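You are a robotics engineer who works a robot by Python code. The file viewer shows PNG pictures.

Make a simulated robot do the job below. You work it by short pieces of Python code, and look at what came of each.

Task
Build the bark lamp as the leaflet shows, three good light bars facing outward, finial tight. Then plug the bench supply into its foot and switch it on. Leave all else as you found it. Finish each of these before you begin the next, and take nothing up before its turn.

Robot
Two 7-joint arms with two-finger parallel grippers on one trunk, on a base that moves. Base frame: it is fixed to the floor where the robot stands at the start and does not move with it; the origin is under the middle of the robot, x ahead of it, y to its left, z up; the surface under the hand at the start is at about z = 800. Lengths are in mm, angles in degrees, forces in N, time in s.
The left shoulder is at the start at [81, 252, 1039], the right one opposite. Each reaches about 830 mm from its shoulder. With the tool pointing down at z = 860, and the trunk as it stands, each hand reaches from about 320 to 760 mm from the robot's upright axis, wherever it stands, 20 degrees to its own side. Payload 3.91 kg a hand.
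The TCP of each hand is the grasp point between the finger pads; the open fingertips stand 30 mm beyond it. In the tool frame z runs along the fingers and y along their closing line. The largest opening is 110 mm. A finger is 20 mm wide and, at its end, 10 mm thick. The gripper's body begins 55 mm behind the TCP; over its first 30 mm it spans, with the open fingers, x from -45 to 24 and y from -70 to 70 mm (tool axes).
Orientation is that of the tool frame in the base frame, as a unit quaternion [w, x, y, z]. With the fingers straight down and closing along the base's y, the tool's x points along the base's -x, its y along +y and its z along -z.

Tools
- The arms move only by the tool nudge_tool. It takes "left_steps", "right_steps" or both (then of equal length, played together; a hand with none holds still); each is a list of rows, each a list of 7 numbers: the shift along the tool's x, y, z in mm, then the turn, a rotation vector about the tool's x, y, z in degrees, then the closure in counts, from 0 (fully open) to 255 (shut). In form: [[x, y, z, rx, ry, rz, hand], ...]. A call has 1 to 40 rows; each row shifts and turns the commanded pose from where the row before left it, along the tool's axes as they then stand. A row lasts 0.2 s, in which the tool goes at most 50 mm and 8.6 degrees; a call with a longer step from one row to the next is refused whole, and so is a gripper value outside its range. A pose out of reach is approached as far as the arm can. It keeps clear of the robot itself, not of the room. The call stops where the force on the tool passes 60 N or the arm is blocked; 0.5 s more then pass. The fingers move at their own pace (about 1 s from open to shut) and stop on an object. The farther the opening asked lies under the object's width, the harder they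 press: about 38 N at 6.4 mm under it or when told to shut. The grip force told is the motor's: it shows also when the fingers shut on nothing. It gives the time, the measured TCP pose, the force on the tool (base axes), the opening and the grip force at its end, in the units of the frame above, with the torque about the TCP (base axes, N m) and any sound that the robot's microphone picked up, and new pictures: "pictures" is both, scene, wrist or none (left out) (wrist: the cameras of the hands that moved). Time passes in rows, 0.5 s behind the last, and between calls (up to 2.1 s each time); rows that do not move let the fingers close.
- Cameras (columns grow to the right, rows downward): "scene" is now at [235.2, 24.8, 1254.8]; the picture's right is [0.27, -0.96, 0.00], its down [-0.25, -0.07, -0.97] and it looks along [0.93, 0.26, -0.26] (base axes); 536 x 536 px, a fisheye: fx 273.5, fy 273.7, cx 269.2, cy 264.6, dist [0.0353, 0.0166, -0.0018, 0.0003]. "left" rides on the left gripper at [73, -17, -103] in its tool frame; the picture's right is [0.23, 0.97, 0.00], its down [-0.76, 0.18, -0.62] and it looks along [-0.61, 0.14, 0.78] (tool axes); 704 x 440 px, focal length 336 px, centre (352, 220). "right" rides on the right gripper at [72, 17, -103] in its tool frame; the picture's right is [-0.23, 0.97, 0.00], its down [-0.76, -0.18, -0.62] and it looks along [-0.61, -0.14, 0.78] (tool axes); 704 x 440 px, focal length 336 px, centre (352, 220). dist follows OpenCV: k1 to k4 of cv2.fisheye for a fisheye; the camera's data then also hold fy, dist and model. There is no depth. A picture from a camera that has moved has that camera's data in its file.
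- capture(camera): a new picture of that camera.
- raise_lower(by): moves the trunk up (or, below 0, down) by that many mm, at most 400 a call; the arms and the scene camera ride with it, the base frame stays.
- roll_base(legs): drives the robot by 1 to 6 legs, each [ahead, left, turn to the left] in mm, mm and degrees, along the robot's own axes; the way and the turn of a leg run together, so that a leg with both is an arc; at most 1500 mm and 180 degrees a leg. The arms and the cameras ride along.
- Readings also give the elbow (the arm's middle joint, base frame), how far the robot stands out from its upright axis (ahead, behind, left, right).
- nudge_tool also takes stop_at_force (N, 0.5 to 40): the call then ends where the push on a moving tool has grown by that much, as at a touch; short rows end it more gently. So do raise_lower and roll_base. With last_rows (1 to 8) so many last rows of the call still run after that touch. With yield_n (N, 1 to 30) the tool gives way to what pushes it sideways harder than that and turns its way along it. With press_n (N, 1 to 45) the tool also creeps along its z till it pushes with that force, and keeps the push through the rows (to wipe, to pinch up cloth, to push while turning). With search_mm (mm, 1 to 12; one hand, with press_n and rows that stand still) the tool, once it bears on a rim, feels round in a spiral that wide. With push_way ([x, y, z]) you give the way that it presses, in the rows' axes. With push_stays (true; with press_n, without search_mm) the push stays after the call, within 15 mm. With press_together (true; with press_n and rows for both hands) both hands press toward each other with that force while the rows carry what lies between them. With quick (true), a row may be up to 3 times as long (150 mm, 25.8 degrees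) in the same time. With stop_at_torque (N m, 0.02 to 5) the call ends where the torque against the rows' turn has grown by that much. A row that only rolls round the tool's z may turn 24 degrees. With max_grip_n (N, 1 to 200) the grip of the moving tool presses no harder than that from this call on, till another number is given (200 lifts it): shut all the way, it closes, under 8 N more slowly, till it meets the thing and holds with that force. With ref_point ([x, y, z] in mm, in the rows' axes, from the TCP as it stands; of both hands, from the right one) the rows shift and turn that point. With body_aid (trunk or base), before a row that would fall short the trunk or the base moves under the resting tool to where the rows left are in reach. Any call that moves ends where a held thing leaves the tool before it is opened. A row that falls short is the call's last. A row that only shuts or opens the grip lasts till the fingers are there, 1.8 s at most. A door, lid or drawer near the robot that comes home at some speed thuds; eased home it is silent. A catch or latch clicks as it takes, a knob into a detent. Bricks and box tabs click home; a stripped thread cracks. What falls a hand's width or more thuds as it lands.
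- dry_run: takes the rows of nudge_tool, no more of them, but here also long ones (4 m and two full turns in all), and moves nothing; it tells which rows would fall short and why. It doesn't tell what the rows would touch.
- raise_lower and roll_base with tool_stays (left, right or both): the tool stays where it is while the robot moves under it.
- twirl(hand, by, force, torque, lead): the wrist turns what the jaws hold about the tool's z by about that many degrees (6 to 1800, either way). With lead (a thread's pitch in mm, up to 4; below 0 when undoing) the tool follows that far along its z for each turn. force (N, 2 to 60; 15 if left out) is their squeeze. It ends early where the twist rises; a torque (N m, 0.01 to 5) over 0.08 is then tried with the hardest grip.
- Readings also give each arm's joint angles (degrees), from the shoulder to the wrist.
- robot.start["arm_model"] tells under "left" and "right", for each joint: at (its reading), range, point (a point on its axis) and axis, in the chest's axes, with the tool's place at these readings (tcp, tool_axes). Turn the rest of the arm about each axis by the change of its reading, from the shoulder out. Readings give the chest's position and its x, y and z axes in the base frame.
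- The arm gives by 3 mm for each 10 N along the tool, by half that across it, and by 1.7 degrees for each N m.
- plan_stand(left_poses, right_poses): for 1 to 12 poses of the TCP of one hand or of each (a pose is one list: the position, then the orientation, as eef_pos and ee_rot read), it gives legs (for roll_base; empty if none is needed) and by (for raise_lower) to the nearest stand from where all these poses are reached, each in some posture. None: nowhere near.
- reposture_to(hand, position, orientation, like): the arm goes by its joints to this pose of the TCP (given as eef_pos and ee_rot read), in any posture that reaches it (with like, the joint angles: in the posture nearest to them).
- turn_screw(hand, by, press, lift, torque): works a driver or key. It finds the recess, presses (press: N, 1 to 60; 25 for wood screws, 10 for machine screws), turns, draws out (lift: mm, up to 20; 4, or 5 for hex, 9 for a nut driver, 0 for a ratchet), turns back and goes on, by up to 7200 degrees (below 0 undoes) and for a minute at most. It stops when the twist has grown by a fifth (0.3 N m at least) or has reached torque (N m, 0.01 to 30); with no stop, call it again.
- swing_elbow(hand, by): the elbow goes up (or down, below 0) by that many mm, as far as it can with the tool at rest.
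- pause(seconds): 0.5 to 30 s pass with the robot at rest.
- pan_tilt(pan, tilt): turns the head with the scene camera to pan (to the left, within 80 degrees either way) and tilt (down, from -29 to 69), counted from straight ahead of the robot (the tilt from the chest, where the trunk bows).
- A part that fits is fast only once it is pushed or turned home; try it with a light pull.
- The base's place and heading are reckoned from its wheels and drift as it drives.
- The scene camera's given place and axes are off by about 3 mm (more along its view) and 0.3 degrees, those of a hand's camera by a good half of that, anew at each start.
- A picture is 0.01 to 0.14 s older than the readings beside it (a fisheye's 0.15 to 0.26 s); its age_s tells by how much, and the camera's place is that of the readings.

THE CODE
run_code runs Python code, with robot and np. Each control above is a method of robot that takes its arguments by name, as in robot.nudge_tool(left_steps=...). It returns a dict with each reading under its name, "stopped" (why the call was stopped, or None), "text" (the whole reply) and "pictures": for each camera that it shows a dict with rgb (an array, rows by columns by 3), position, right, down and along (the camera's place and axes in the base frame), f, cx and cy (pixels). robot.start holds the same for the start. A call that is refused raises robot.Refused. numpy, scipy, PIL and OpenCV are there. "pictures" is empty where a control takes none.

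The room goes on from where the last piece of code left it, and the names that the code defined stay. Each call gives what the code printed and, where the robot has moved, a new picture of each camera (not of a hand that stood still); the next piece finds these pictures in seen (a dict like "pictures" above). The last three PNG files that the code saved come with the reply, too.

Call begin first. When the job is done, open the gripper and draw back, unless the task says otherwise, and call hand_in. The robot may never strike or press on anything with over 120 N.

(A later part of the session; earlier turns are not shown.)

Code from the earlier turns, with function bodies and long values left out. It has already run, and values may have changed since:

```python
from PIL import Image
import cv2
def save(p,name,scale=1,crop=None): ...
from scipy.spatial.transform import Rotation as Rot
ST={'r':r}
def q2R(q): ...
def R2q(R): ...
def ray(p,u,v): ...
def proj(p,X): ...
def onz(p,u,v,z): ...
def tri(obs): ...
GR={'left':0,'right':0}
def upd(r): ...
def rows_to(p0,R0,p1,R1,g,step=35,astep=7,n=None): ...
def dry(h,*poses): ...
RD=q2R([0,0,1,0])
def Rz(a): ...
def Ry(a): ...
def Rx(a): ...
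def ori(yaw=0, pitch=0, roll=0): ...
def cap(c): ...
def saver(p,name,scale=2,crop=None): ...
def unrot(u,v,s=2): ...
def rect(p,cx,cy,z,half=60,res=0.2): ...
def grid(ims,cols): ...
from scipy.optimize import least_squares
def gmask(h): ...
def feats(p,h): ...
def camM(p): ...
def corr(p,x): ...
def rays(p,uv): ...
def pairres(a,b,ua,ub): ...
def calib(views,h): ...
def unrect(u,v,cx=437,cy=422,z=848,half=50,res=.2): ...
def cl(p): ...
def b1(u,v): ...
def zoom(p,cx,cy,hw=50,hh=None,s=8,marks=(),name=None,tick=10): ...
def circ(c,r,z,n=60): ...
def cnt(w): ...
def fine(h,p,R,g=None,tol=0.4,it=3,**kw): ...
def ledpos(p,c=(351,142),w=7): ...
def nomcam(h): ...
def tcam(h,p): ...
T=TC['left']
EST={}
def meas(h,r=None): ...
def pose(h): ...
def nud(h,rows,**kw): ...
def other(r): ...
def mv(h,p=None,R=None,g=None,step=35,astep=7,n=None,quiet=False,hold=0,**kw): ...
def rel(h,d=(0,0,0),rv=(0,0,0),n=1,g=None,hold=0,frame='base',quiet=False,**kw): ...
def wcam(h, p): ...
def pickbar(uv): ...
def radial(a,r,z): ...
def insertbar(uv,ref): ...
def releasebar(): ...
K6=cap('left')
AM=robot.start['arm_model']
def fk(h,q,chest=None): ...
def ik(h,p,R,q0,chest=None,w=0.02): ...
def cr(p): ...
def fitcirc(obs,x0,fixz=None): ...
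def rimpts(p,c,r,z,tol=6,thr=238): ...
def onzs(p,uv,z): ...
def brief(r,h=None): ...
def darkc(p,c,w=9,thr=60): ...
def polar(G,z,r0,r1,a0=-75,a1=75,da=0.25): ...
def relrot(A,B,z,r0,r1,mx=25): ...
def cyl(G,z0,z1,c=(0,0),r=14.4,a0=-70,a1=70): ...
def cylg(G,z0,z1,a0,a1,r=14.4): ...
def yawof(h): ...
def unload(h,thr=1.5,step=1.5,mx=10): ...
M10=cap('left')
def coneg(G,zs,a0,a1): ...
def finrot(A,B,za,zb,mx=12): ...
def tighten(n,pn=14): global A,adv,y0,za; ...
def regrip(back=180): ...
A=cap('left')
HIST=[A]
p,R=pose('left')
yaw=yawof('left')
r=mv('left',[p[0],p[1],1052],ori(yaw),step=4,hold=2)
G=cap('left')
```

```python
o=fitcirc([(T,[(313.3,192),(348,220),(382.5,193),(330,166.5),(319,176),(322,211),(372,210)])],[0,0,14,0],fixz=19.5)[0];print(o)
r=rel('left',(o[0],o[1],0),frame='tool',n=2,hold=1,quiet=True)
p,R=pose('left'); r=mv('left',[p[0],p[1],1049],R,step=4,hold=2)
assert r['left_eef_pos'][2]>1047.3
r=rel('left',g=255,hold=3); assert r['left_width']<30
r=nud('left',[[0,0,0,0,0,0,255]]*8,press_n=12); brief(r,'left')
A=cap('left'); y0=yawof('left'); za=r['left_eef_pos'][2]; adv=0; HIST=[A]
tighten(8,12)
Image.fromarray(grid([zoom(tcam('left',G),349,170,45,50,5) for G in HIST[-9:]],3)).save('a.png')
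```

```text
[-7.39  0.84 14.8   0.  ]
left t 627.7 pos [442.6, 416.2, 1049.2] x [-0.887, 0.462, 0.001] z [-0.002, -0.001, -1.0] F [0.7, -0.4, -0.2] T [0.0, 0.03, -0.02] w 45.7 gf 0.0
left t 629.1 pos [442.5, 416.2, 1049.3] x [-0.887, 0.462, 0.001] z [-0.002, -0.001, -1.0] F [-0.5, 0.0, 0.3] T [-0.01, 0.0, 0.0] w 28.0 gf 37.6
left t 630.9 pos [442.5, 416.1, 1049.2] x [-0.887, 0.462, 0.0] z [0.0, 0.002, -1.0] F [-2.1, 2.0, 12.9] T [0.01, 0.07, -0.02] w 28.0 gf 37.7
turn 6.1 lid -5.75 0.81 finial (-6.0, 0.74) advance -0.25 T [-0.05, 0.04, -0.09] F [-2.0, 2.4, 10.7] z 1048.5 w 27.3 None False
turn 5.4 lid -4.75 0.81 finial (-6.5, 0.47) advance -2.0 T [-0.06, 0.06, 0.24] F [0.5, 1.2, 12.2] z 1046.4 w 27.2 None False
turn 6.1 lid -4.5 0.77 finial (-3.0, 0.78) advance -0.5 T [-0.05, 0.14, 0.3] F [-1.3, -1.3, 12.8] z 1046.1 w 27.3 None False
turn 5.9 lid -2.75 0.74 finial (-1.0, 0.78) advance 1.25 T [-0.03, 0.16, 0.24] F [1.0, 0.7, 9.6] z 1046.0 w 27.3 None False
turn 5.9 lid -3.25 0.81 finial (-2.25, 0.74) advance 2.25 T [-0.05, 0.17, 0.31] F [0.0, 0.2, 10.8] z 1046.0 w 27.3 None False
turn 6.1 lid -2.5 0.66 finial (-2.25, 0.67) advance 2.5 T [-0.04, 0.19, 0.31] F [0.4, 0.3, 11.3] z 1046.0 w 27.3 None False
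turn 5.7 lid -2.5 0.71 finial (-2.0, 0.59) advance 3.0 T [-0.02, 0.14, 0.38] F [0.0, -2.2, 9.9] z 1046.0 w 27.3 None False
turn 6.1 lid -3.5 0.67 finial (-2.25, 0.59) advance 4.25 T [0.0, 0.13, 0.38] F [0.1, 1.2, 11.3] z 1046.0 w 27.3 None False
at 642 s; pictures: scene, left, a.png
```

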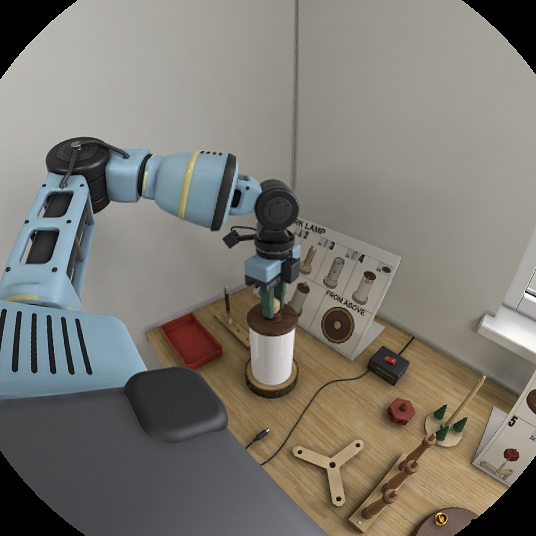

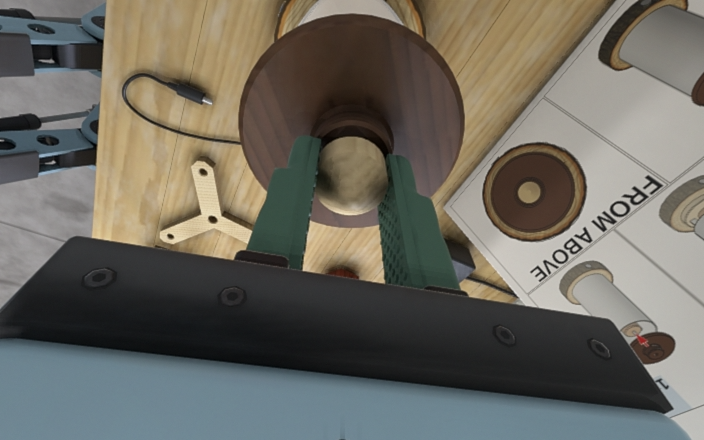

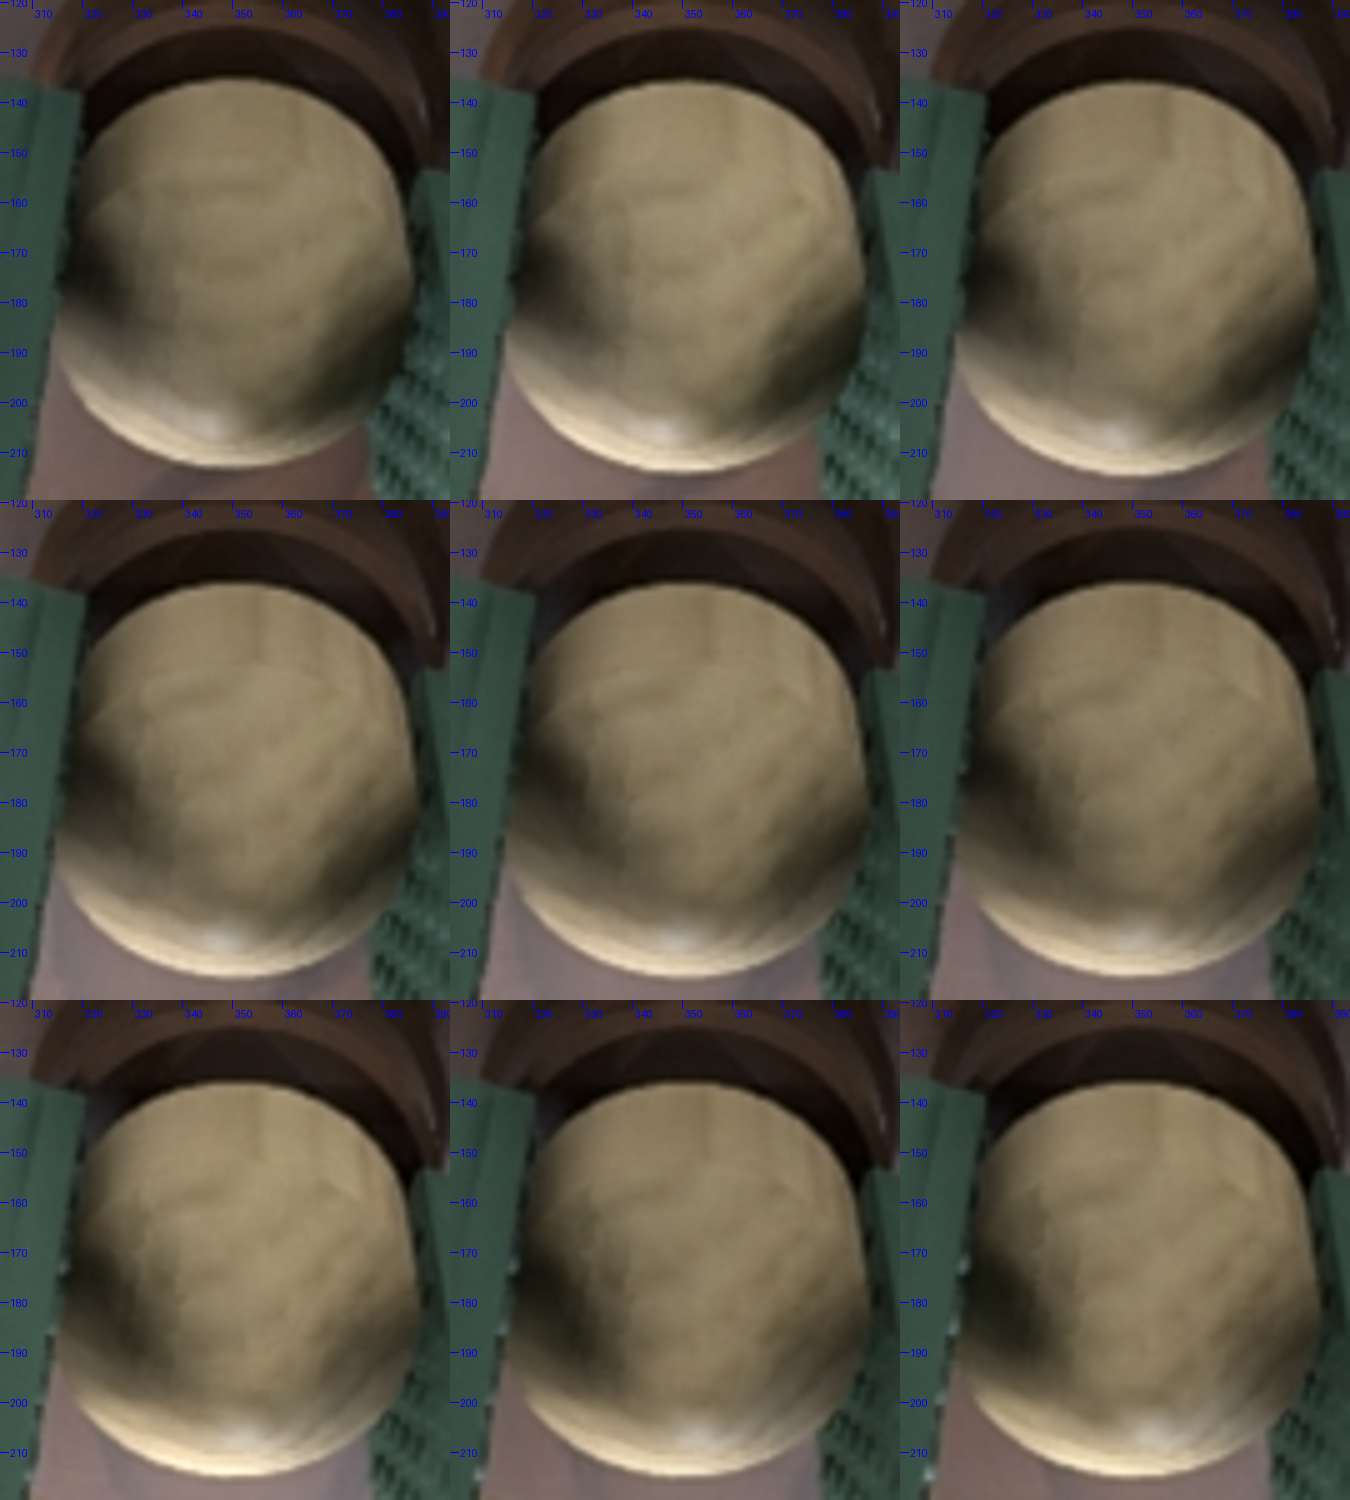

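```python
def finrot(A,B,za,zb,mx=10):
    c=cv2.matchTemplate(cylg(B,15,24,-22-mx,35+mx),cylg(A,15,24,-22,35),cv2.TM_CCOEFF_NORMED)[0]
    i=c.argmax(); return round(float(i*0.25-mx),2),round(float(c[i]),2)
print([finrot(a,b,0,0) for a,b in zip(HIST[:-1],HIST[1:])])
r=nud('left',[[0,0,0,0,0,0,255]]*5,press_n=20); brief(r,'left')
adv=0
for k in range(6):
    tighten(1,20)
    if abs(ST['r']['left_torque'][2])>0.45 or 'heard' in ST['r']['text']: break
```

```text
[(-6.5, 0.82), (-5.0, 0.91), (-2.5, 0.86), (0.0, 0.9), (-0.5, 0.82), (0.5, 0.88), (0.0, 0.86), (0.25, 0.89)]
left t 643.4 pos [444.2, 415.0, 1046.0] x [-0.251, 0.968, 0.0] z [0.0, 0.0, -1.0] F [-0.8, 3.0, 18.8] T [0.05, 0.2, 0.19] w 27.3 gf 38.4
turn 6.0 lid -5.0 0.73 finial (-3.25, 0.78) advance 1.75 T [0.01, 0.15, 0.29] F [-0.6, -0.1, 19.2] z 1047.5 w 27.6 None False
turn 6.0 lid -4.0 0.68 finial (-4.75, 0.7) advance 1.0 T [-0.03, 0.23, 0.32] F [-2.2, -1.8, 19.8] z 1046.3 w 27.8 None False
turn 6.0 lid -4.0 0.66 finial (-5.25, 0.86) advance -0.25 T [-0.01, 0.2, 0.29] F [-2.6, -2.9, 19.6] z 1046.3 w 27.8 None False
turn 6.5 lid -3.75 0.65 finial (-6.25, 0.8) advance -2.75 T [0.02, 0.24, 0.21] F [-3.5, -1.9, 21.2] z 1045.9 w 27.7 None False
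turn 5.7 lid -4.0 0.64 finial (-5.5, 0.91) advance -4.25 T [-0.02, 0.2, 0.23] F [-4.2, -5.4, 19.1] z 1047.7 w 27.2 None False
turn 5.9 lid -2.25 0.65 finial (-2.5, 0.96) advance -4.5 T [0.07, 0.09, 0.37] F [-4.4, 0.0, 20.3] z 1046.3 w 26.9 None False
at 652 s; pictures: scene, left
```

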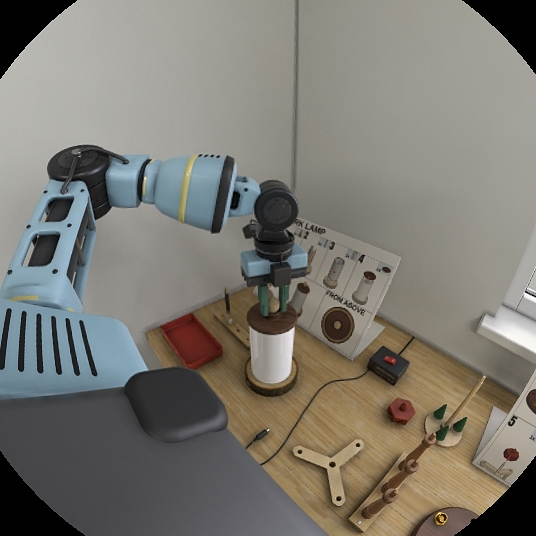

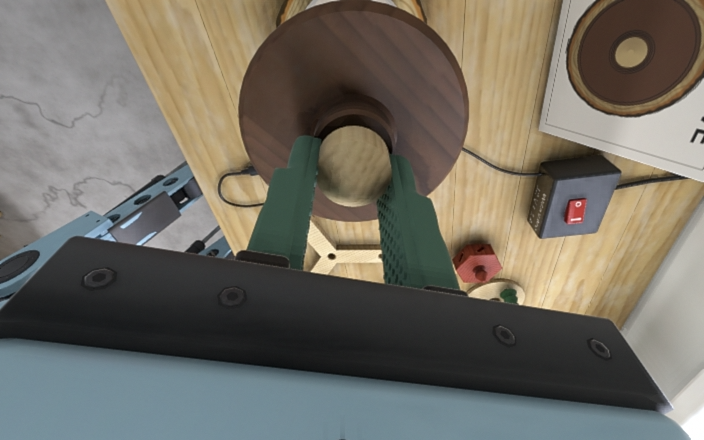

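```python
nud('left',[[0,0,0,0,0,-0.5,255]]); unload('left',thr=1.0,mx=14)
r=rel('left',g=cnt(60),hold=1,quiet=True); EST.clear()
p,R=pose('left')
mv('left',[p[0],p[1],1110],R,step=10,quiet=True)
plan=[([400,420,1110],RD),([345,425,1075],RD),([320,425,1000],RD),([310,425,940],ori(0,10))]
r=dry('left',*plan); assert 'every row' in r['text']
mv('left',*plan[0],g=0,hold=1);Y0=cap('left'); y0c=wcam('left',Y0)
mv('left',*plan[1],step=15,hold=1);Y1=cap('left'); y1c=wcam('left',Y1)
mv('left',*plan[2],step=15,quiet=True)
mv('left',*plan[3],step=15,hold=1);Y2=cap('left'); y2c=wcam('left',Y2)
saver(Y1,'a.png',4,(200,40,500,290));saver(Y2,'b.png',4,(200,40,500,290))
```

```text
left t 656.4 pos [441.9, 416.0, 1046.4] x [0.36, 0.933, -0.001] z [0.001, -0.002, -1.0] F [-1.3, -1.8, -1.1] T [0.01, 0.01, 0.02] w 26.9 gf 37.8
every row is in reach
left t 662.7 pos [401.0, 420.2, 1109.4] x [-1.0, -0.002, -0.002] z [0.002, 0.002, -1.0] F [-0.2, 0.3, 0.7] T [-0.03, 0.0, -0.01] w 110.0 gf 0.0
left t 664.0 pos [345.3, 425.7, 1074.3] x [-1.0, 0.004, 0.0] z [0.0, 0.004, -1.0] F [0.4, -0.3, 0.5] T [0.0, -0.02, 0.01] w 110.0 gf 0.1
left t 667.2 pos [310.7, 424.5, 940.0] x [-0.985, 0.002, -0.173] z [0.173, -0.002, -0.985] F [0.5, 0.1, -0.1] T [0.04, 0.03, -0.03] w 110.0 gf 0.0
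at 667 s; pictures: scene, left, a.png, b.png
```

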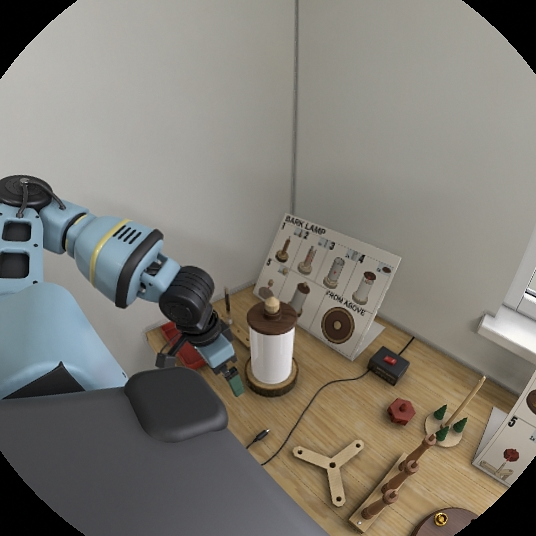

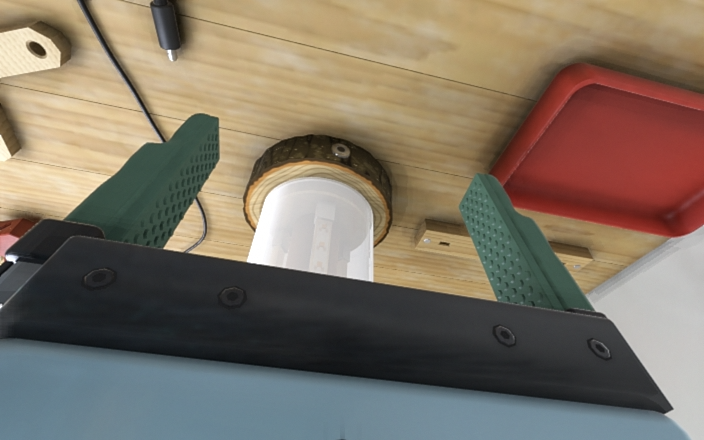

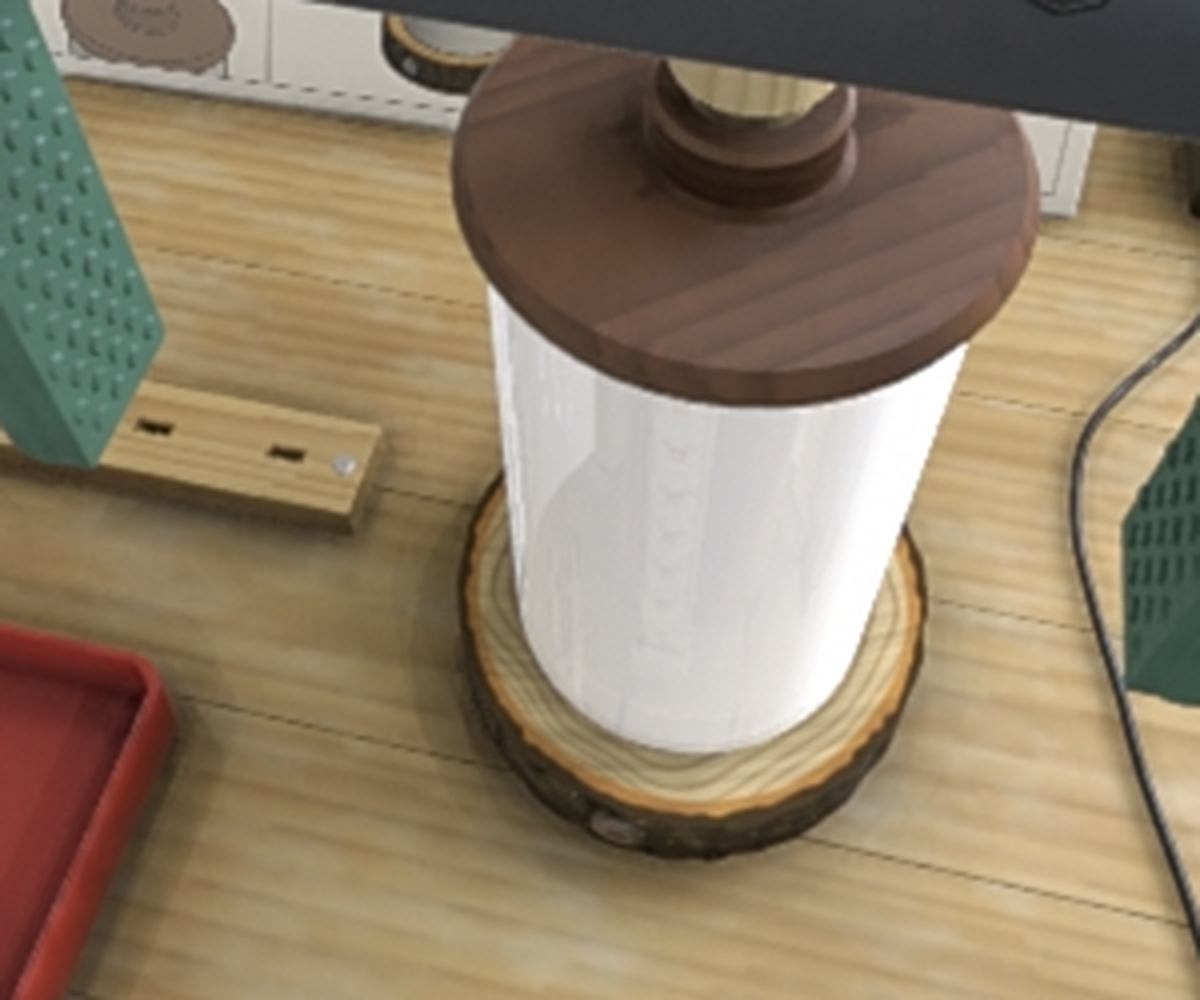

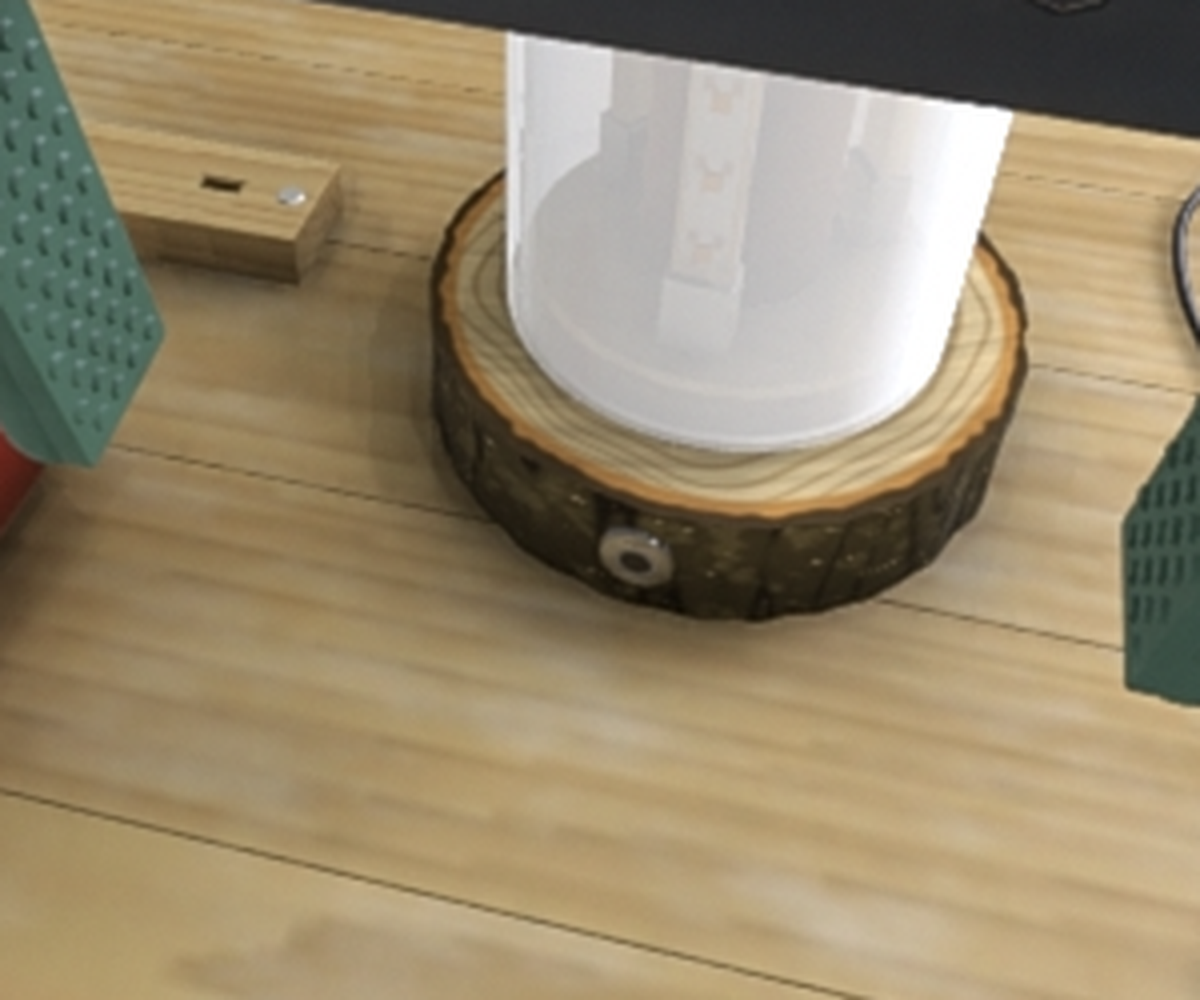

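```python
def rr_(u,v): return (500-u/4-.5,290-v/4-.5)
print('socket',tri([(y1c,*rr_(614,827)),(y2c,*rr_(633,561))]))
print('plug tip',onz(y2c,173,59,806),'body front',onz(y2c,171,47,806),'rear',onz(y2c,162,5,806))
print('cab',onz(cl(K6),692,262,0),onz(cl(K6),645,298,0),onz(cl(K6),540,305,0),onz(cl(M10),20,250,0),'wall/floor',onz(cl(K6),450,250,0))
print('foot',fitcirc([(y2c,[rr_(432,320),rr_(1025,345),rr_(740,516),rr_(540,450),rr_(930,470)])],[441,416,65,830],fixz=830))
# how far may the base stand?
r=ST['r']; cA=np.array(r['chest axes']).T; c0=np.array(r['chest position']); b0=np.array(r['robot x, y, heading'])
def chest_at(x,y,hd):
    Rr=Rz(hd-b0[2]); return (Rr@(c0-[b0[0],b0[1],0])+[x,y,0],Rr@cA)
for st in [(20,90,35),(30,120,40),(20,130,30),(40,100,45)]:
    ch=chest_at(*st); print(st)
    for nm,h,p,R,q0 in [('L plug','left',[345,424,832],ori(-5,25),[25,105,-20,125,80,-60,40]),('L pick','left',[310,325,832],ori(15,25),[25,105,-20,125,80,-60,40]),('R top','right',[441,416,1045],ori(60,20),[10,120,30,90,-50,90,-150]),('R top2','right',[441,416,1045],ori(0,0),[10,120,30,90,-50,90,-100]),('R foot','right',[520,400,835],ori(80,25),[10,120,30,90,-50,90,-150])]:
        q,e=ik(h,np.array(p,float),R,np.array(q0,float),ch); pts=fk(h,q,ch)[2]
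        print('  ',nm,np.round(q),round(e,1),'elb',np.round(pts[3]),'wr',np.round(pts[5]))
```

```text
socket (array([377.15, 428.35, 816.33]), [array([-0.3, -0. ]), array([0.4, 0.1])])
plug tip [340.61 307.77 806.  ] body front [332.89 307.85 806.  ] rear [308.99 306.92 806.  ]
cab [-1433.56    96.05     0.  ] [-1558.08   342.09     0.  ] [-1214.11   739.84     0.  ] [-1374.23    75.05     0.  ] wall/floor [-539.42  817.81    0.  ]
foot (array([446.72, 421.71,  65.18, 830.  ]), array([ 0.15,  0.15,  0.89, -0.59, -0.6 ]))
(20, 90, 35)
   L plug [-57. 145.  35. 115. 162.  17. -55.] 74.9 elb [  49.  633. 1194.] wr [203. 501. 962.]
   L pick [  55.   20.  -67.  124.   19. -100.   55.] 0.0 elb [ 17. 500. 902.] wr [ 232.  304. 1004.]
   R top [ -63.  145.   90.  112. -105.   58. -125.] 90.4 elb [ 542.  -56. 1189.] wr [ 452.  239. 1196.]
   R top2 [-61. 145.  90. 107. -88.  64. -72.] 119.9 elb [ 541.  -57. 1198.] wr [ 477.  245. 1209.]
   R foot [ -64.  145.   61.  101. -111.   27. -147.] 90.9 elb [ 542.  -59. 1169.] wr [ 521.  212. 1024.]
(30, 120, 40)
   L plug [-64. 145.  57. 120.  50. -36.  58.] 53.9 elb [  19.  661. 1167.] wr [ 220.  483. 1016.]
   L pick [-64. 145.  56. 133.  39. -43.  91.] 105.5 elb [  19.  662. 1167.] wr [ 172.  431. 1030.]
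   R top [ -60.  145.   90.  114. -102.   70. -119.] 44.7 elb [ 561.   19. 1203.] wr [ 437.  301. 1212.]
   R top2 [-59. 145.  90. 107. -85.  75. -67.] 72.3 elb [ 561.   19. 1208.] wr [ 472.  314. 1224.]
   R foot [ -64.  145.   59.  101. -113.   33. -141.] 34.3 elb [ 564.   16. 1168.] wr [ 517.  280. 1014.]
(20, 130, 30)
   L plug [-64. 145.  55. 122.  45. -46.  72.] 15.2 elb [ 103.  665. 1166.] wr [ 256.  449. 1009.]
   L pick [  53.   18.  -68.  126.   14. -105.   60.] 0.0 elb [ 48. 524. 892.] wr [ 232.  304. 1004.]
   R top [ -63.  145.   90.  115. -104.   58. -127.] 90.9 elb [ 527.  -61. 1190.] wr [ 448.  237. 1195.]
   R top2 [-61. 145.  90. 110. -87.  63. -74.] 121.2 elb [ 526.  -62. 1199.] wr [ 472.  242. 1209.]
   R foot [ -64.  145.   61.  103. -111.   26. -150.] 94.2 elb [ 527.  -64. 1169.] wr [ 516.  208. 1025.]
(40, 100, 45)
   L plug [-64. 145.  58. 118.  53. -33.  51.] 65.2 elb [ -18.  638. 1168.] wr [ 204.  485. 1018.]
   L pick [-64. 145.  57. 132.  39. -40.  85.] 108.3 elb [ -18.  638. 1167.] wr [ 159.  426. 1030.]
   R top [ -60.  145.   90.  113. -102.   75. -115.] 33.2 elb [ 578.   45. 1205.] wr [ 433.  318. 1216.]
   R top2 [-59. 145.  90. 105. -84.  78. -64.] 58.8 elb [ 578.   45. 1209.] wr [ 471.  334. 1227.]
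   R foot [ -64.  145.   58.  101. -114.   37. -135.] 17.5 elb [ 581.   43. 1168.] wr [ 514.  300. 1011.]
at 667 s; pictures: none, as the robot has not moved
```

```python
rngs=np.array(AM['left']['range']); RS=np.random.RandomState(0)
def ikbest(h,p,R,ch,n=14,k=2):
    out=[]
    for i in range(n):
        q0=rngs[:,0]+(rngs[:,1]-rngs[:,0])*RS.uniform(.1,.9,7)
        mid=rngs.mean(1); half=(rngs[:,1]-rngs[:,0])/2
        def f(q):
            pp,RR,pts=fk(h,q,ch)
            return np.r_[pp-p,np.degrees(Rot.from_matrix(RR@R.T).as_rotvec())*3,1.0*((q-mid)/half)**3]
        s=least_squares(f,q0,bounds=(rngs[:,0]+1,rngs[:,1]-1),max_nfev=60)
        if np.linalg.norm(s.fun[:6])<1:
            m=np.min(np.minimum(s.x-rngs[:,0],rngs[:,1]-s.x)); 
            if not any(np.abs(s.x-o[1]).max()<15 for o in out): out.append((m,s.x,fk(h,s.x,ch)[2][3]))
    out.sort(key=lambda o:-o[0]); return out[:k]
for st in [(10,100,25),(10,130,30),(-20,80,35)]:
    ch=chest_at(*st); print(st)
    for nm,h,p,R in [('L plug','left',[350,430,835],ori(-5,25)),('L pick','left',[315,308,830],ori(0,25)),('R top','right',[446,421,1033],ori(70,0))]:
        for m,q,e in ikbest(h,np.array(p,float),R,ch,k=3): print('  ',nm,round(m),np.round(q),'elb',np.round(e))
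```

```text
(10, 100, 25)
   L plug 23 [ 56.  41. -53. 121.  39. -82.  31.] elb [ 12. 598. 955.]
   L plug 23 [ 77.  48. -79. 121.  44. -70.  45.] elb [  39.  640. 1030.]
   L plug 23 [  80.   48.  -82.  121. -135.   69. -134.] elb [  43.  643. 1039.]
   L pick 15 [ 65.  31. -76. 129.  27. -91.  60.] elb [ 76. 567. 949.]
   L pick 15 [ 83.  32. -95. 129.  33. -83.  74.] elb [ 120.  594. 1017.]
   L pick 15 [  96.   30. -108.  129. -144.   76.  -96.] elb [ 151.  598. 1069.]
   R top 12 [121. -11. -92.  53.  98. -92.  19.] elb [ 413.  114. 1210.]
(10, 130, 30)
   L plug 26 [ 62.  33. -61. 118.  37. -84.  33.] elb [ 19. 607. 948.]
   L plug 26 [ 81.  38. -84. 118.  44. -72.  47.] elb [  47.  650. 1024.]
   L plug 26 [  97.   37. -102.  118. -133.   62. -123.] elb [  74.  663. 1084.]
   L pick 20 [ 75.  22. -88. 124.  30. -89.  66.] elb [ 98. 583. 971.]
   L pick 20 [ 101.   17. -113.  124.   39.  -74.   89.] elb [ 167.  596. 1090.]
   L pick 20 [  98.   19. -109.  124. -142.   76.  -94.] elb [ 158.  598. 1073.]
   R top 26 [123.   3. -94.  72. 100. -89.  29.] elb [ 463.  113. 1221.]
   R top 21 [ 123.    3.  -96.   72.  -79.   88. -151.] elb [ 462.  113. 1226.]
(-20, 80, 35)
   L plug 40 [ 77.  31. -73. 104.  48. -72.  28.] elb [ -4. 578. 999.]
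   L plug 36 [ 102.   32. -104.  104. -123.   54. -136.] elb [  31.  606. 1105.]
   L plug 22 [ 50.  13. -35. 104.  27. -93.   2.] elb [-14. 459. 888.]
   L pick 29 [ 70.  21. -77. 115.  33. -86.  49.] elb [ 23. 528. 956.]
   L pick 29 [ 85.  22. -92. 115.  39. -77.  61.] elb [  53.  557. 1018.]
   L pick 29 [ 105.   18. -113.  115. -135.   63. -103.] elb [  97.  562. 1111.]
   R top 17 [114.   1. -80.  58.  86. -98.  22.] elb [ 427.  116. 1180.]
at 667 s; pictures: none, as the robot has not moved
```

```python
plan=[([310,425,980],ori(0,5)),([335,425,1090],RD),([400,330,1130],RD),([410,150,1130],ori(-25))]
r=dry('left',*plan); assert 'every row' in r['text']
for p,R in plan: mv('left',p,R,step=20,quiet=True)
print(ST['r']['left_joint angles'],ST['r']['left_elbow'],ST['r']['stands out'])
tgt=np.array([500,-130,1170.]);Rt_=ori(0)
q,e=ik('right',tgt,Rt_,np.array([125,8,-75,75,-80,105,-110.]));print(q,e)
try:
    r=other(robot.reposture_to(hand='right',position=tgt.tolist(),orientation=R2q(Rt_),like=[float(x) for x in q])); brief(r,'right'); print(r['right_joint angles'],r['right_elbow'])
except robot.Refused as ex: print('refused',ex)
```

```text
every row is in reach
[-30.0, 146.9, 74.1, 113.2, 119.8, -84.0, 48.9] [301.3, 434.6, 1337.3] [453.0, 280.0, 479.0, 630.0]
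[ 125.33   31.24  -73.5    92.04  -78.23  111.94 -115.18] 0.003920419077557415
right t 678.9 pos [499.6, -129.8, 1170.6] x [-1.0, 0.006, 0.0] z [0.0, 0.0, -1.0] F [-0.5, 0.2, -0.4] T [-0.02, -0.01, 0.01] w 110.0 gf 0.1
[126.1, 31.4, -74.3, 92.0, -77.7, 111.5, -115.0] [352.9, -374.9, 1239.8]
at 679 s; pictures: scene, right, left
```

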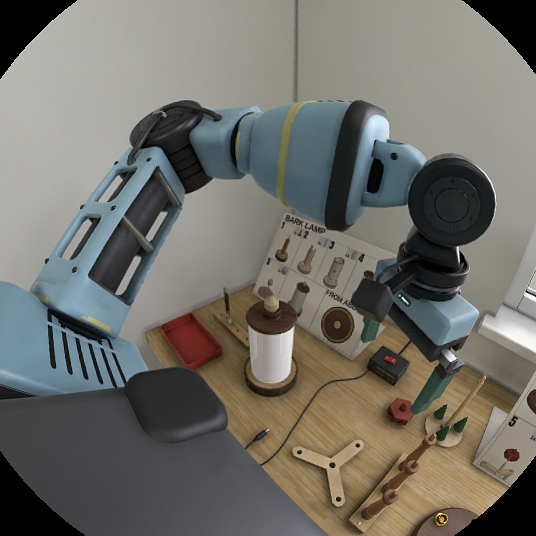

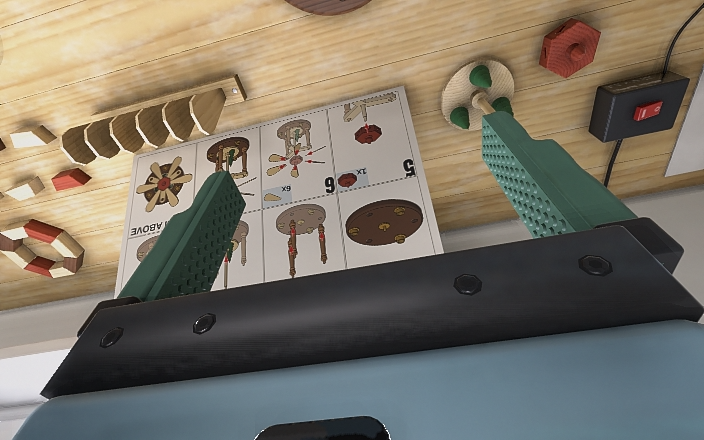

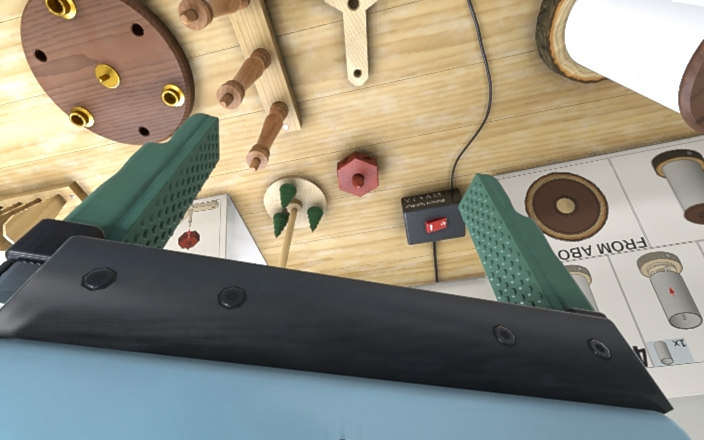

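```python
r=other(robot.roll_base(legs=[[-12,105,0],[0,0,32]])); brief(r); print(r['robot x, y, heading'],r['stands out'],r['left_elbow'],r['right_elbow'])
r=upd(robot.pan_tilt(pan=5,tilt=45))
ch=(np.array(r['chest position']),np.array(r['chest axes']).T)
for nm,h,p,R in [('L high','left',[300,400,1080],ori(0,0)),('L mid','left',[290,330,950],ori(0,10)),('L plug','left',[350,430,835],ori(-5,25)),('L pick','left',[315,308,830],ori(0,25)),('R top','right',[446,421,1033],ori(50,0))]:
    for m,q,e in ikbest(h,np.array(p,float),R,ch,k=4): print('  ',nm,round(m),np.round(q),'elb',np.round(e))
```

```text
left t 682.2 pos [273.9, 448.6, 1128.7] x [-0.993, -0.114, 0.004] z [-0.004, 0.002, -1.0] F [0.3, -0.2, -0.1] T [0.01, 0.03, 0.02] w 110.0 gf 0.0
right t 682.2 pos [497.0, 257.0, 1171.2] x [-0.855, -0.518, -0.0] z [0.0, 0.0, -1.0] F [-0.8, -0.5, 0.2] T [0.01, 0.01, 0.01] w 110.0 gf 0.1
[-7.3, 129.6, 32.0] [544.0, 280.0, 479.0, 476.0] [28.3, 636.0, 1336.0] [496.8, -27.8, 1242.5]
   L high 26 [ 132.   26.  -92.  112.  -72.   89. -126.] elb [  97.  632. 1265.]
   L high 25 [131.  26. -92. 112. 107. -90.  54.] elb [  97.  633. 1263.]
   L mid 20 [116.  19. -98. 124.  78. -80.  75.] elb [ 141.  613. 1179.]
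   L mid 20 [ 145.    8. -124.  124.   92.  -48.   78.] elb [ 145.  548. 1325.]
   L mid 16 [ 153.    1. -131.  124.  -82.   36. -104.] elb [ 143.  503. 1366.]
   L plug 30 [  99.   33. -103.  114. -131.   61. -124.] elb [  69.  656. 1089.]
   L plug 24 [ 54.  22. -49. 114.  31. -91.  21.] elb [  4. 555. 904.]
   L plug 15 [  40.    4.  -29.  114.   15. -100.   -1.] elb [  2. 445. 855.]
   L pick 24 [ 87.  18. -98. 120.  37. -82.  74.] elb [ 114.  592. 1020.]
   L pick 24 [ 100.   15. -109.  120. -139.   74.  -96.] elb [ 145.  593. 1080.]
   L pick 20 [ 62.  16. -74. 120.  24. -95.  52.] elb [ 53. 543. 918.]
   L pick 1 [ 15. -22. -32. 120. 159.  97. 167.] elb [-35. 247. 864.]
   R top 27 [ 125.    6.  -97.   73.  -78.   88. -133.] elb [ 456.  113. 1228.]
   R top 25 [123.   7. -94.  73. 100. -90.  48.] elb [ 457.  113. 1220.]
at 684 s; pictures: scene, right, left
```

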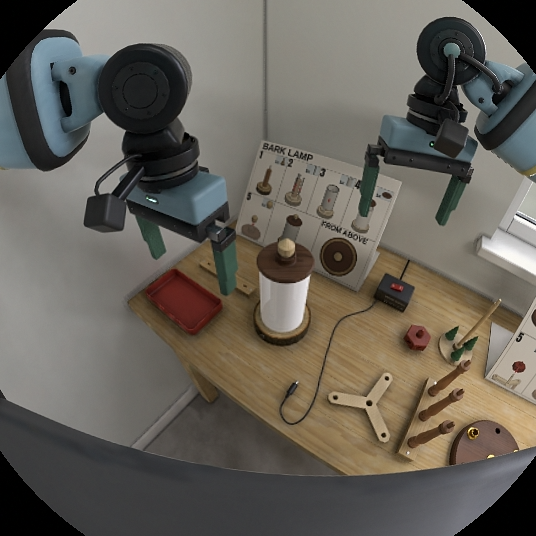

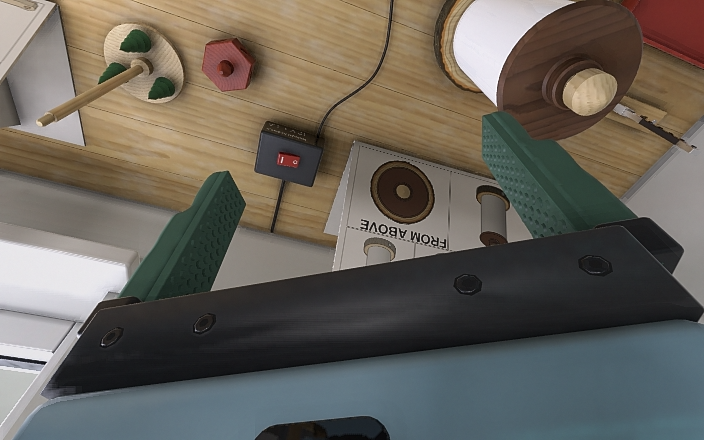

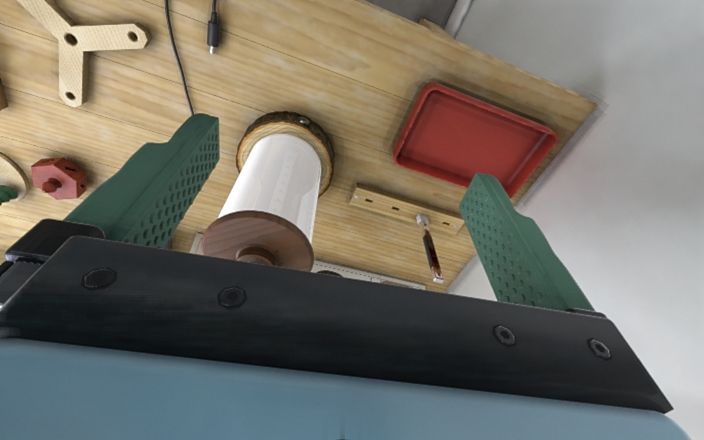

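```python
tgt=np.array([290,420,1170.]);Rt_=ori(5)
r=dry('left',([280,445,1170],pose('left')[1])); 
if 'every row' in r['text']: mv('left',[280,445,1170],None,step=20)
q,e=ik('left',tgt,Rt_,np.array([131,26,-92,112,107,-90,54.]));print(q,e,fk('left',q)[2][3])
try:
    r=other(robot.reposture_to(hand='left',position=tgt.tolist(),orientation=R2q(Rt_),like=[float(x) for x in q])); brief(r,'left'); print(r['left_joint angles'],r['left_elbow'])
except robot.Refused as ex: print('refused',ex)
```

```text
left hand would fall short: row 1 (row 1: joint 2 at its end (1 is at the shoulder); short by 9.0 mm and 0.0 degrees; another posture of the arm reaches the last pose; with body_aid the robot looks for a place from which the rows are in reach)
[139.31  28.26 -86.29 106.63 116.54 -98.22  54.3 ] 0.002095374413117737 [  72.66  631.52 1302.79]
refused it found no way there; nothing moved
at 684 s; pictures: scene
```

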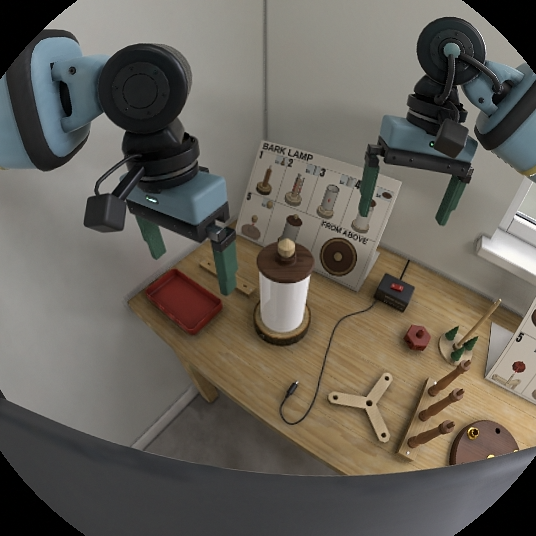

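```python
q0=np.array(ST['r']['left_joint angles'])
def path(q0,q1,h='left'):
    for t in np.linspace(0,1,7):
        p,R,pts=fk(h,q0+(q1-q0)*t); print('  ',np.round(t,2),np.round(p),'z',np.round(R[:,2],1),'elb',np.round(pts[3]),'wr',np.round(pts[5]))
print(q0); path(q0,q)
q2,e=ik('left',np.array([280,430,1080.]),ori(5),np.array([120,26,-92,112,100,-90,54.]));print(q2,e);path(q0,q2)
```

```text
[-29.9 146.7  74.1 113.2 119.9 -83.9  48.9]
   0.0 [ 273.  450. 1127.] z [-0.  0. -1.] elb [  29.  636. 1336.] wr [ 274.  450. 1317.]
   0.17 [ 194.  619. 1192.] z [ 0.1  0.1 -1. ] elb [-131.  648. 1356.] wr [ 173.  600. 1380.]
   0.33 [ 104.  698. 1185.] z [ 0.3 -0.  -1. ] elb [-239.  654. 1277.] wr [  51.  705. 1368.]
   0.5 [ 111.  694. 1135.] z [ 0.4 -0.3 -0.9] elb [-238.  676. 1168.] wr [  31.  751. 1297.]
   0.67 [ 197.  620. 1123.] z [ 0.4 -0.5 -0.8] elb [-138.  702. 1117.] wr [ 129.  718. 1271.]
   0.83 [ 268.  504. 1152.] z [ 0.1 -0.5 -0.9] elb [  -8.  698. 1172.] wr [ 242.  591. 1319.]
   1.0 [ 290.  420. 1170.] z [-0. -0. -1.] elb [  73.  632. 1303.] wr [ 290.  420. 1360.]
[127.4   32.28 -87.01 115.99 105.12 -94.11  57.8 ] 0.0012583087774348566
   0.0 [ 273.  450. 1127.] z [-0.  0. -1.] elb [  29.  636. 1336.] wr [ 274.  450. 1317.]
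   0.17 [ 196.  617. 1175.] z [ 0.1  0.1 -1. ] elb [-123.  650. 1354.] wr [ 180.  594. 1363.]
   0.33 [ 107.  696. 1157.] z [ 0.2  0.  -1. ] elb [-232.  656. 1283.] wr [  69.  694. 1343.]
   0.5 [ 107.  690. 1095.] z [ 0.3 -0.2 -0.9] elb [-243.  673. 1174.] wr [  45.  733. 1269.]
   0.67 [ 185.  616. 1064.] z [ 0.3 -0.4 -0.9] elb [-157.  697. 1108.] wr [ 128.  697. 1226.]
   0.83 [ 256.  506. 1073.] z [ 0.1 -0.4 -0.9] elb [ -29.  701. 1133.] wr [ 232.  581. 1246.]
   1.0 [ 280.  430. 1080.] z [-0. -0. -1.] elb [  72.  656. 1240.] wr [ 280.  430. 1270.]
at 684 s; pictures: none, as the robot has not moved
```

```python
r=other(robot.roll_base(legs=[[0,0,-32],[0,-130,0]])); brief(r); print(r['robot x, y, heading'])
p,R=pose('left'); q0=np.array(r['left_joint angles'])
for tgt in ([430,230,1140],[410,160,1130],[430,300,1140]):
    tgt=np.array(tgt,float); Rt_=ori(-25)
    q,e=ik('left',tgt,Rt_,np.array([131,30,-88,112,107,-90,54.]));print(q,e); path(q0,q)
    try:
        r=other(robot.reposture_to(hand='left',position=tgt.tolist(),orientation=R2q(Rt_),like=[float(x) for x in q])); brief(r,'left'); print(r['left_joint angles'],r['left_elbow']); break
    except robot.Refused as ex: print('refused',ex)
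```

```text
left t 687.4 pos [398.3, 127.4, 1127.7] x [-0.91, 0.414, 0.004] z [-0.003, 0.003, -1.0] F [-1.1, 0.1, -0.6] T [0.02, 0.0, 0.03] w 110.0 gf 0.1
right t 687.4 pos [490.9, -151.1, 1169.6] x [-1.0, -0.004, -0.0] z [-0.0, 0.004, -1.0] F [0.4, 0.4, 0.0] T [-0.04, -0.01, 0.01] w 110.0 gf 0.1
[-10.0, -2.0, 0.5]
[ 134.36   48.41  -87.44  110.19  109.55 -101.91   38.41] 0.0031888191951191603
   0.0 [ 400.  128. 1129.] z [-0.  0. -1.] elb [ 286.  414. 1338.] wr [ 400.  128. 1319.]
   0.17 [ 419.  307. 1189.] z [ 0.1  0.1 -1. ] elb [ 164.  493. 1369.] wr [ 394.  287. 1376.]
   0.33 [ 379.  432. 1191.] z [ 0.2 -0.  -1. ] elb [  68.  552. 1314.] wr [ 346.  434. 1378.]
   0.5 [ 364.  459. 1139.] z [ 0.2 -0.2 -1. ] elb [  50.  583. 1219.] wr [ 331.  506. 1320.]
   0.67 [ 394.  396. 1102.] z [ 0.1 -0.4 -0.9] elb [ 113.  580. 1152.] wr [ 377.  476. 1274.]
   0.83 [ 423.  298. 1109.] z [-0.  -0.3 -0.9] elb [ 209.  544. 1165.] wr [ 428.  364. 1288.]
   1.0 [ 430.  230. 1140.] z [ 0.  0. -1.] elb [ 271.  484. 1257.] wr [ 430.  230. 1330.]
left t 694.1 pos [429.2, 231.4, 1139.6] x [-0.905, 0.425, 0.002] z [-0.002, 0.002, -1.0] F [-0.2, -0.4, 0.9] T [-0.01, 0.03, -0.03] w 110.0 gf 0.0
[129.9, 48.0, -82.8, 110.0, 107.7, -104.4, 39.1] [273.1, 486.2, 1248.4]
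at 694 s; pictures: scene, right, left
```

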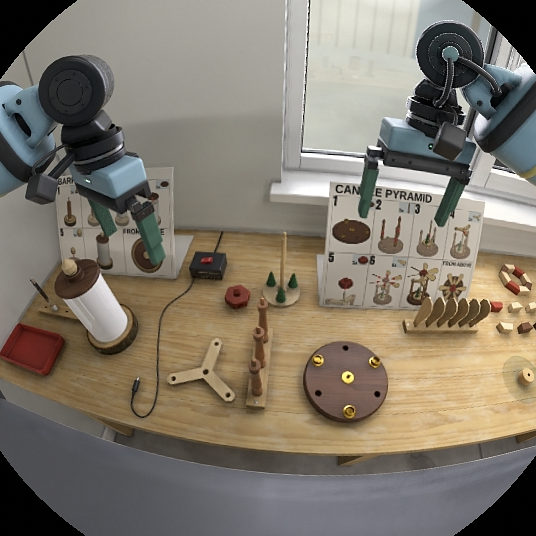

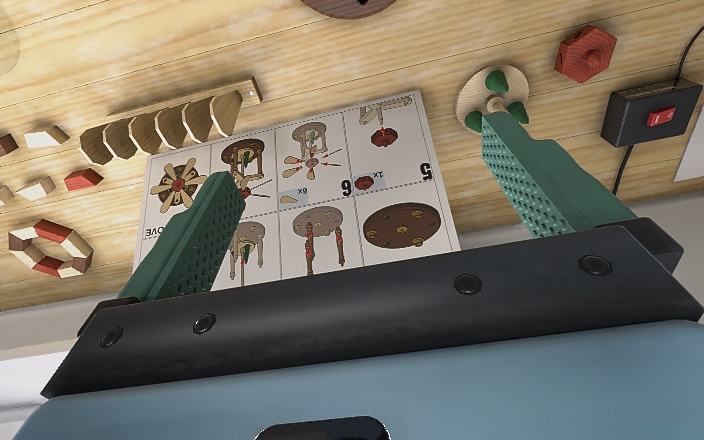

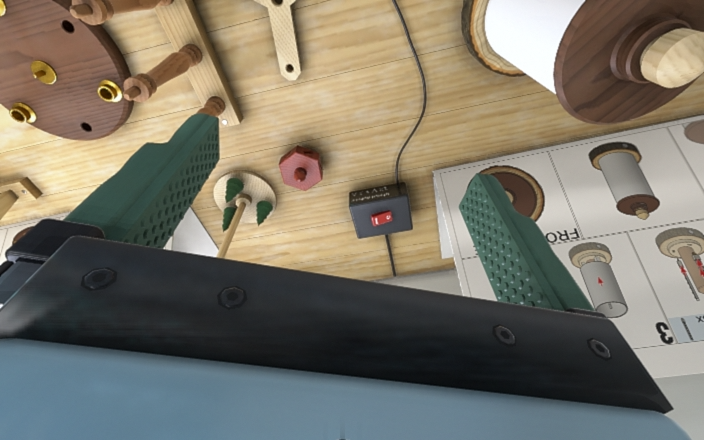

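```python
r=dry('left',([395,100,1130],ori(-28))); assert 'every row' in r['text']
mv('left',[395,100,1130],ori(-28),step=20); print(ST['r']['left_joint angles'],ST['r']['left_elbow'])
r=other(robot.roll_base(legs=[[0,130,0],[0,0,31.5]])); brief(r); print(r['robot x, y, heading'],r['stands out'],r['left_elbow'],r['right_elbow'])
plan=[([285,370,1050],ori(0,0)),([285,330,950],ori(0,10)),([315,308,850],ori(0,25)),([315,308,825],ori(0,25)),([310,330,850],ori(0,25)),([320,430,850],ori(-5,25)),([355,428,835],ori(-5,25))]
r=dry('left',*plan)
```

```text
every row is in reach
left t 696.1 pos [396.5, 98.4, 1130.2] x [-0.886, 0.464, -0.001] z [-0.001, -0.004, -1.0] F [0.2, -0.1, 0.0] T [0.0, -0.03, -0.01] w 110.0 gf 0.0
[132.8, 29.8, -84.3, 111.4, 111.1, -97.6, 55.5] [331.7, 397.6, 1270.2]
left t 699.5 pos [289.5, 418.7, 1130.6] x [-0.999, -0.054, -0.002] z [0.002, 0.0, -1.0] F [0.2, 0.2, 0.4] T [0.01, 0.01, 0.01] w 110.0 gf 0.0
right t 699.5 pos [497.6, 252.9, 1170.5] x [-0.858, -0.513, -0.0] z [0.0, 0.0, -1.0] F [-0.4, 0.2, 0.2] T [0.03, 0.0, 0.0] w 110.0 gf 0.1
[-6.5, 127.7, 31.5] [544.0, 280.0, 454.0, 476.0] [83.8, 640.5, 1267.5] [493.4, -33.6, 1240.3]
every row is in reach
at 700 s; pictures: scene, right, left
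```

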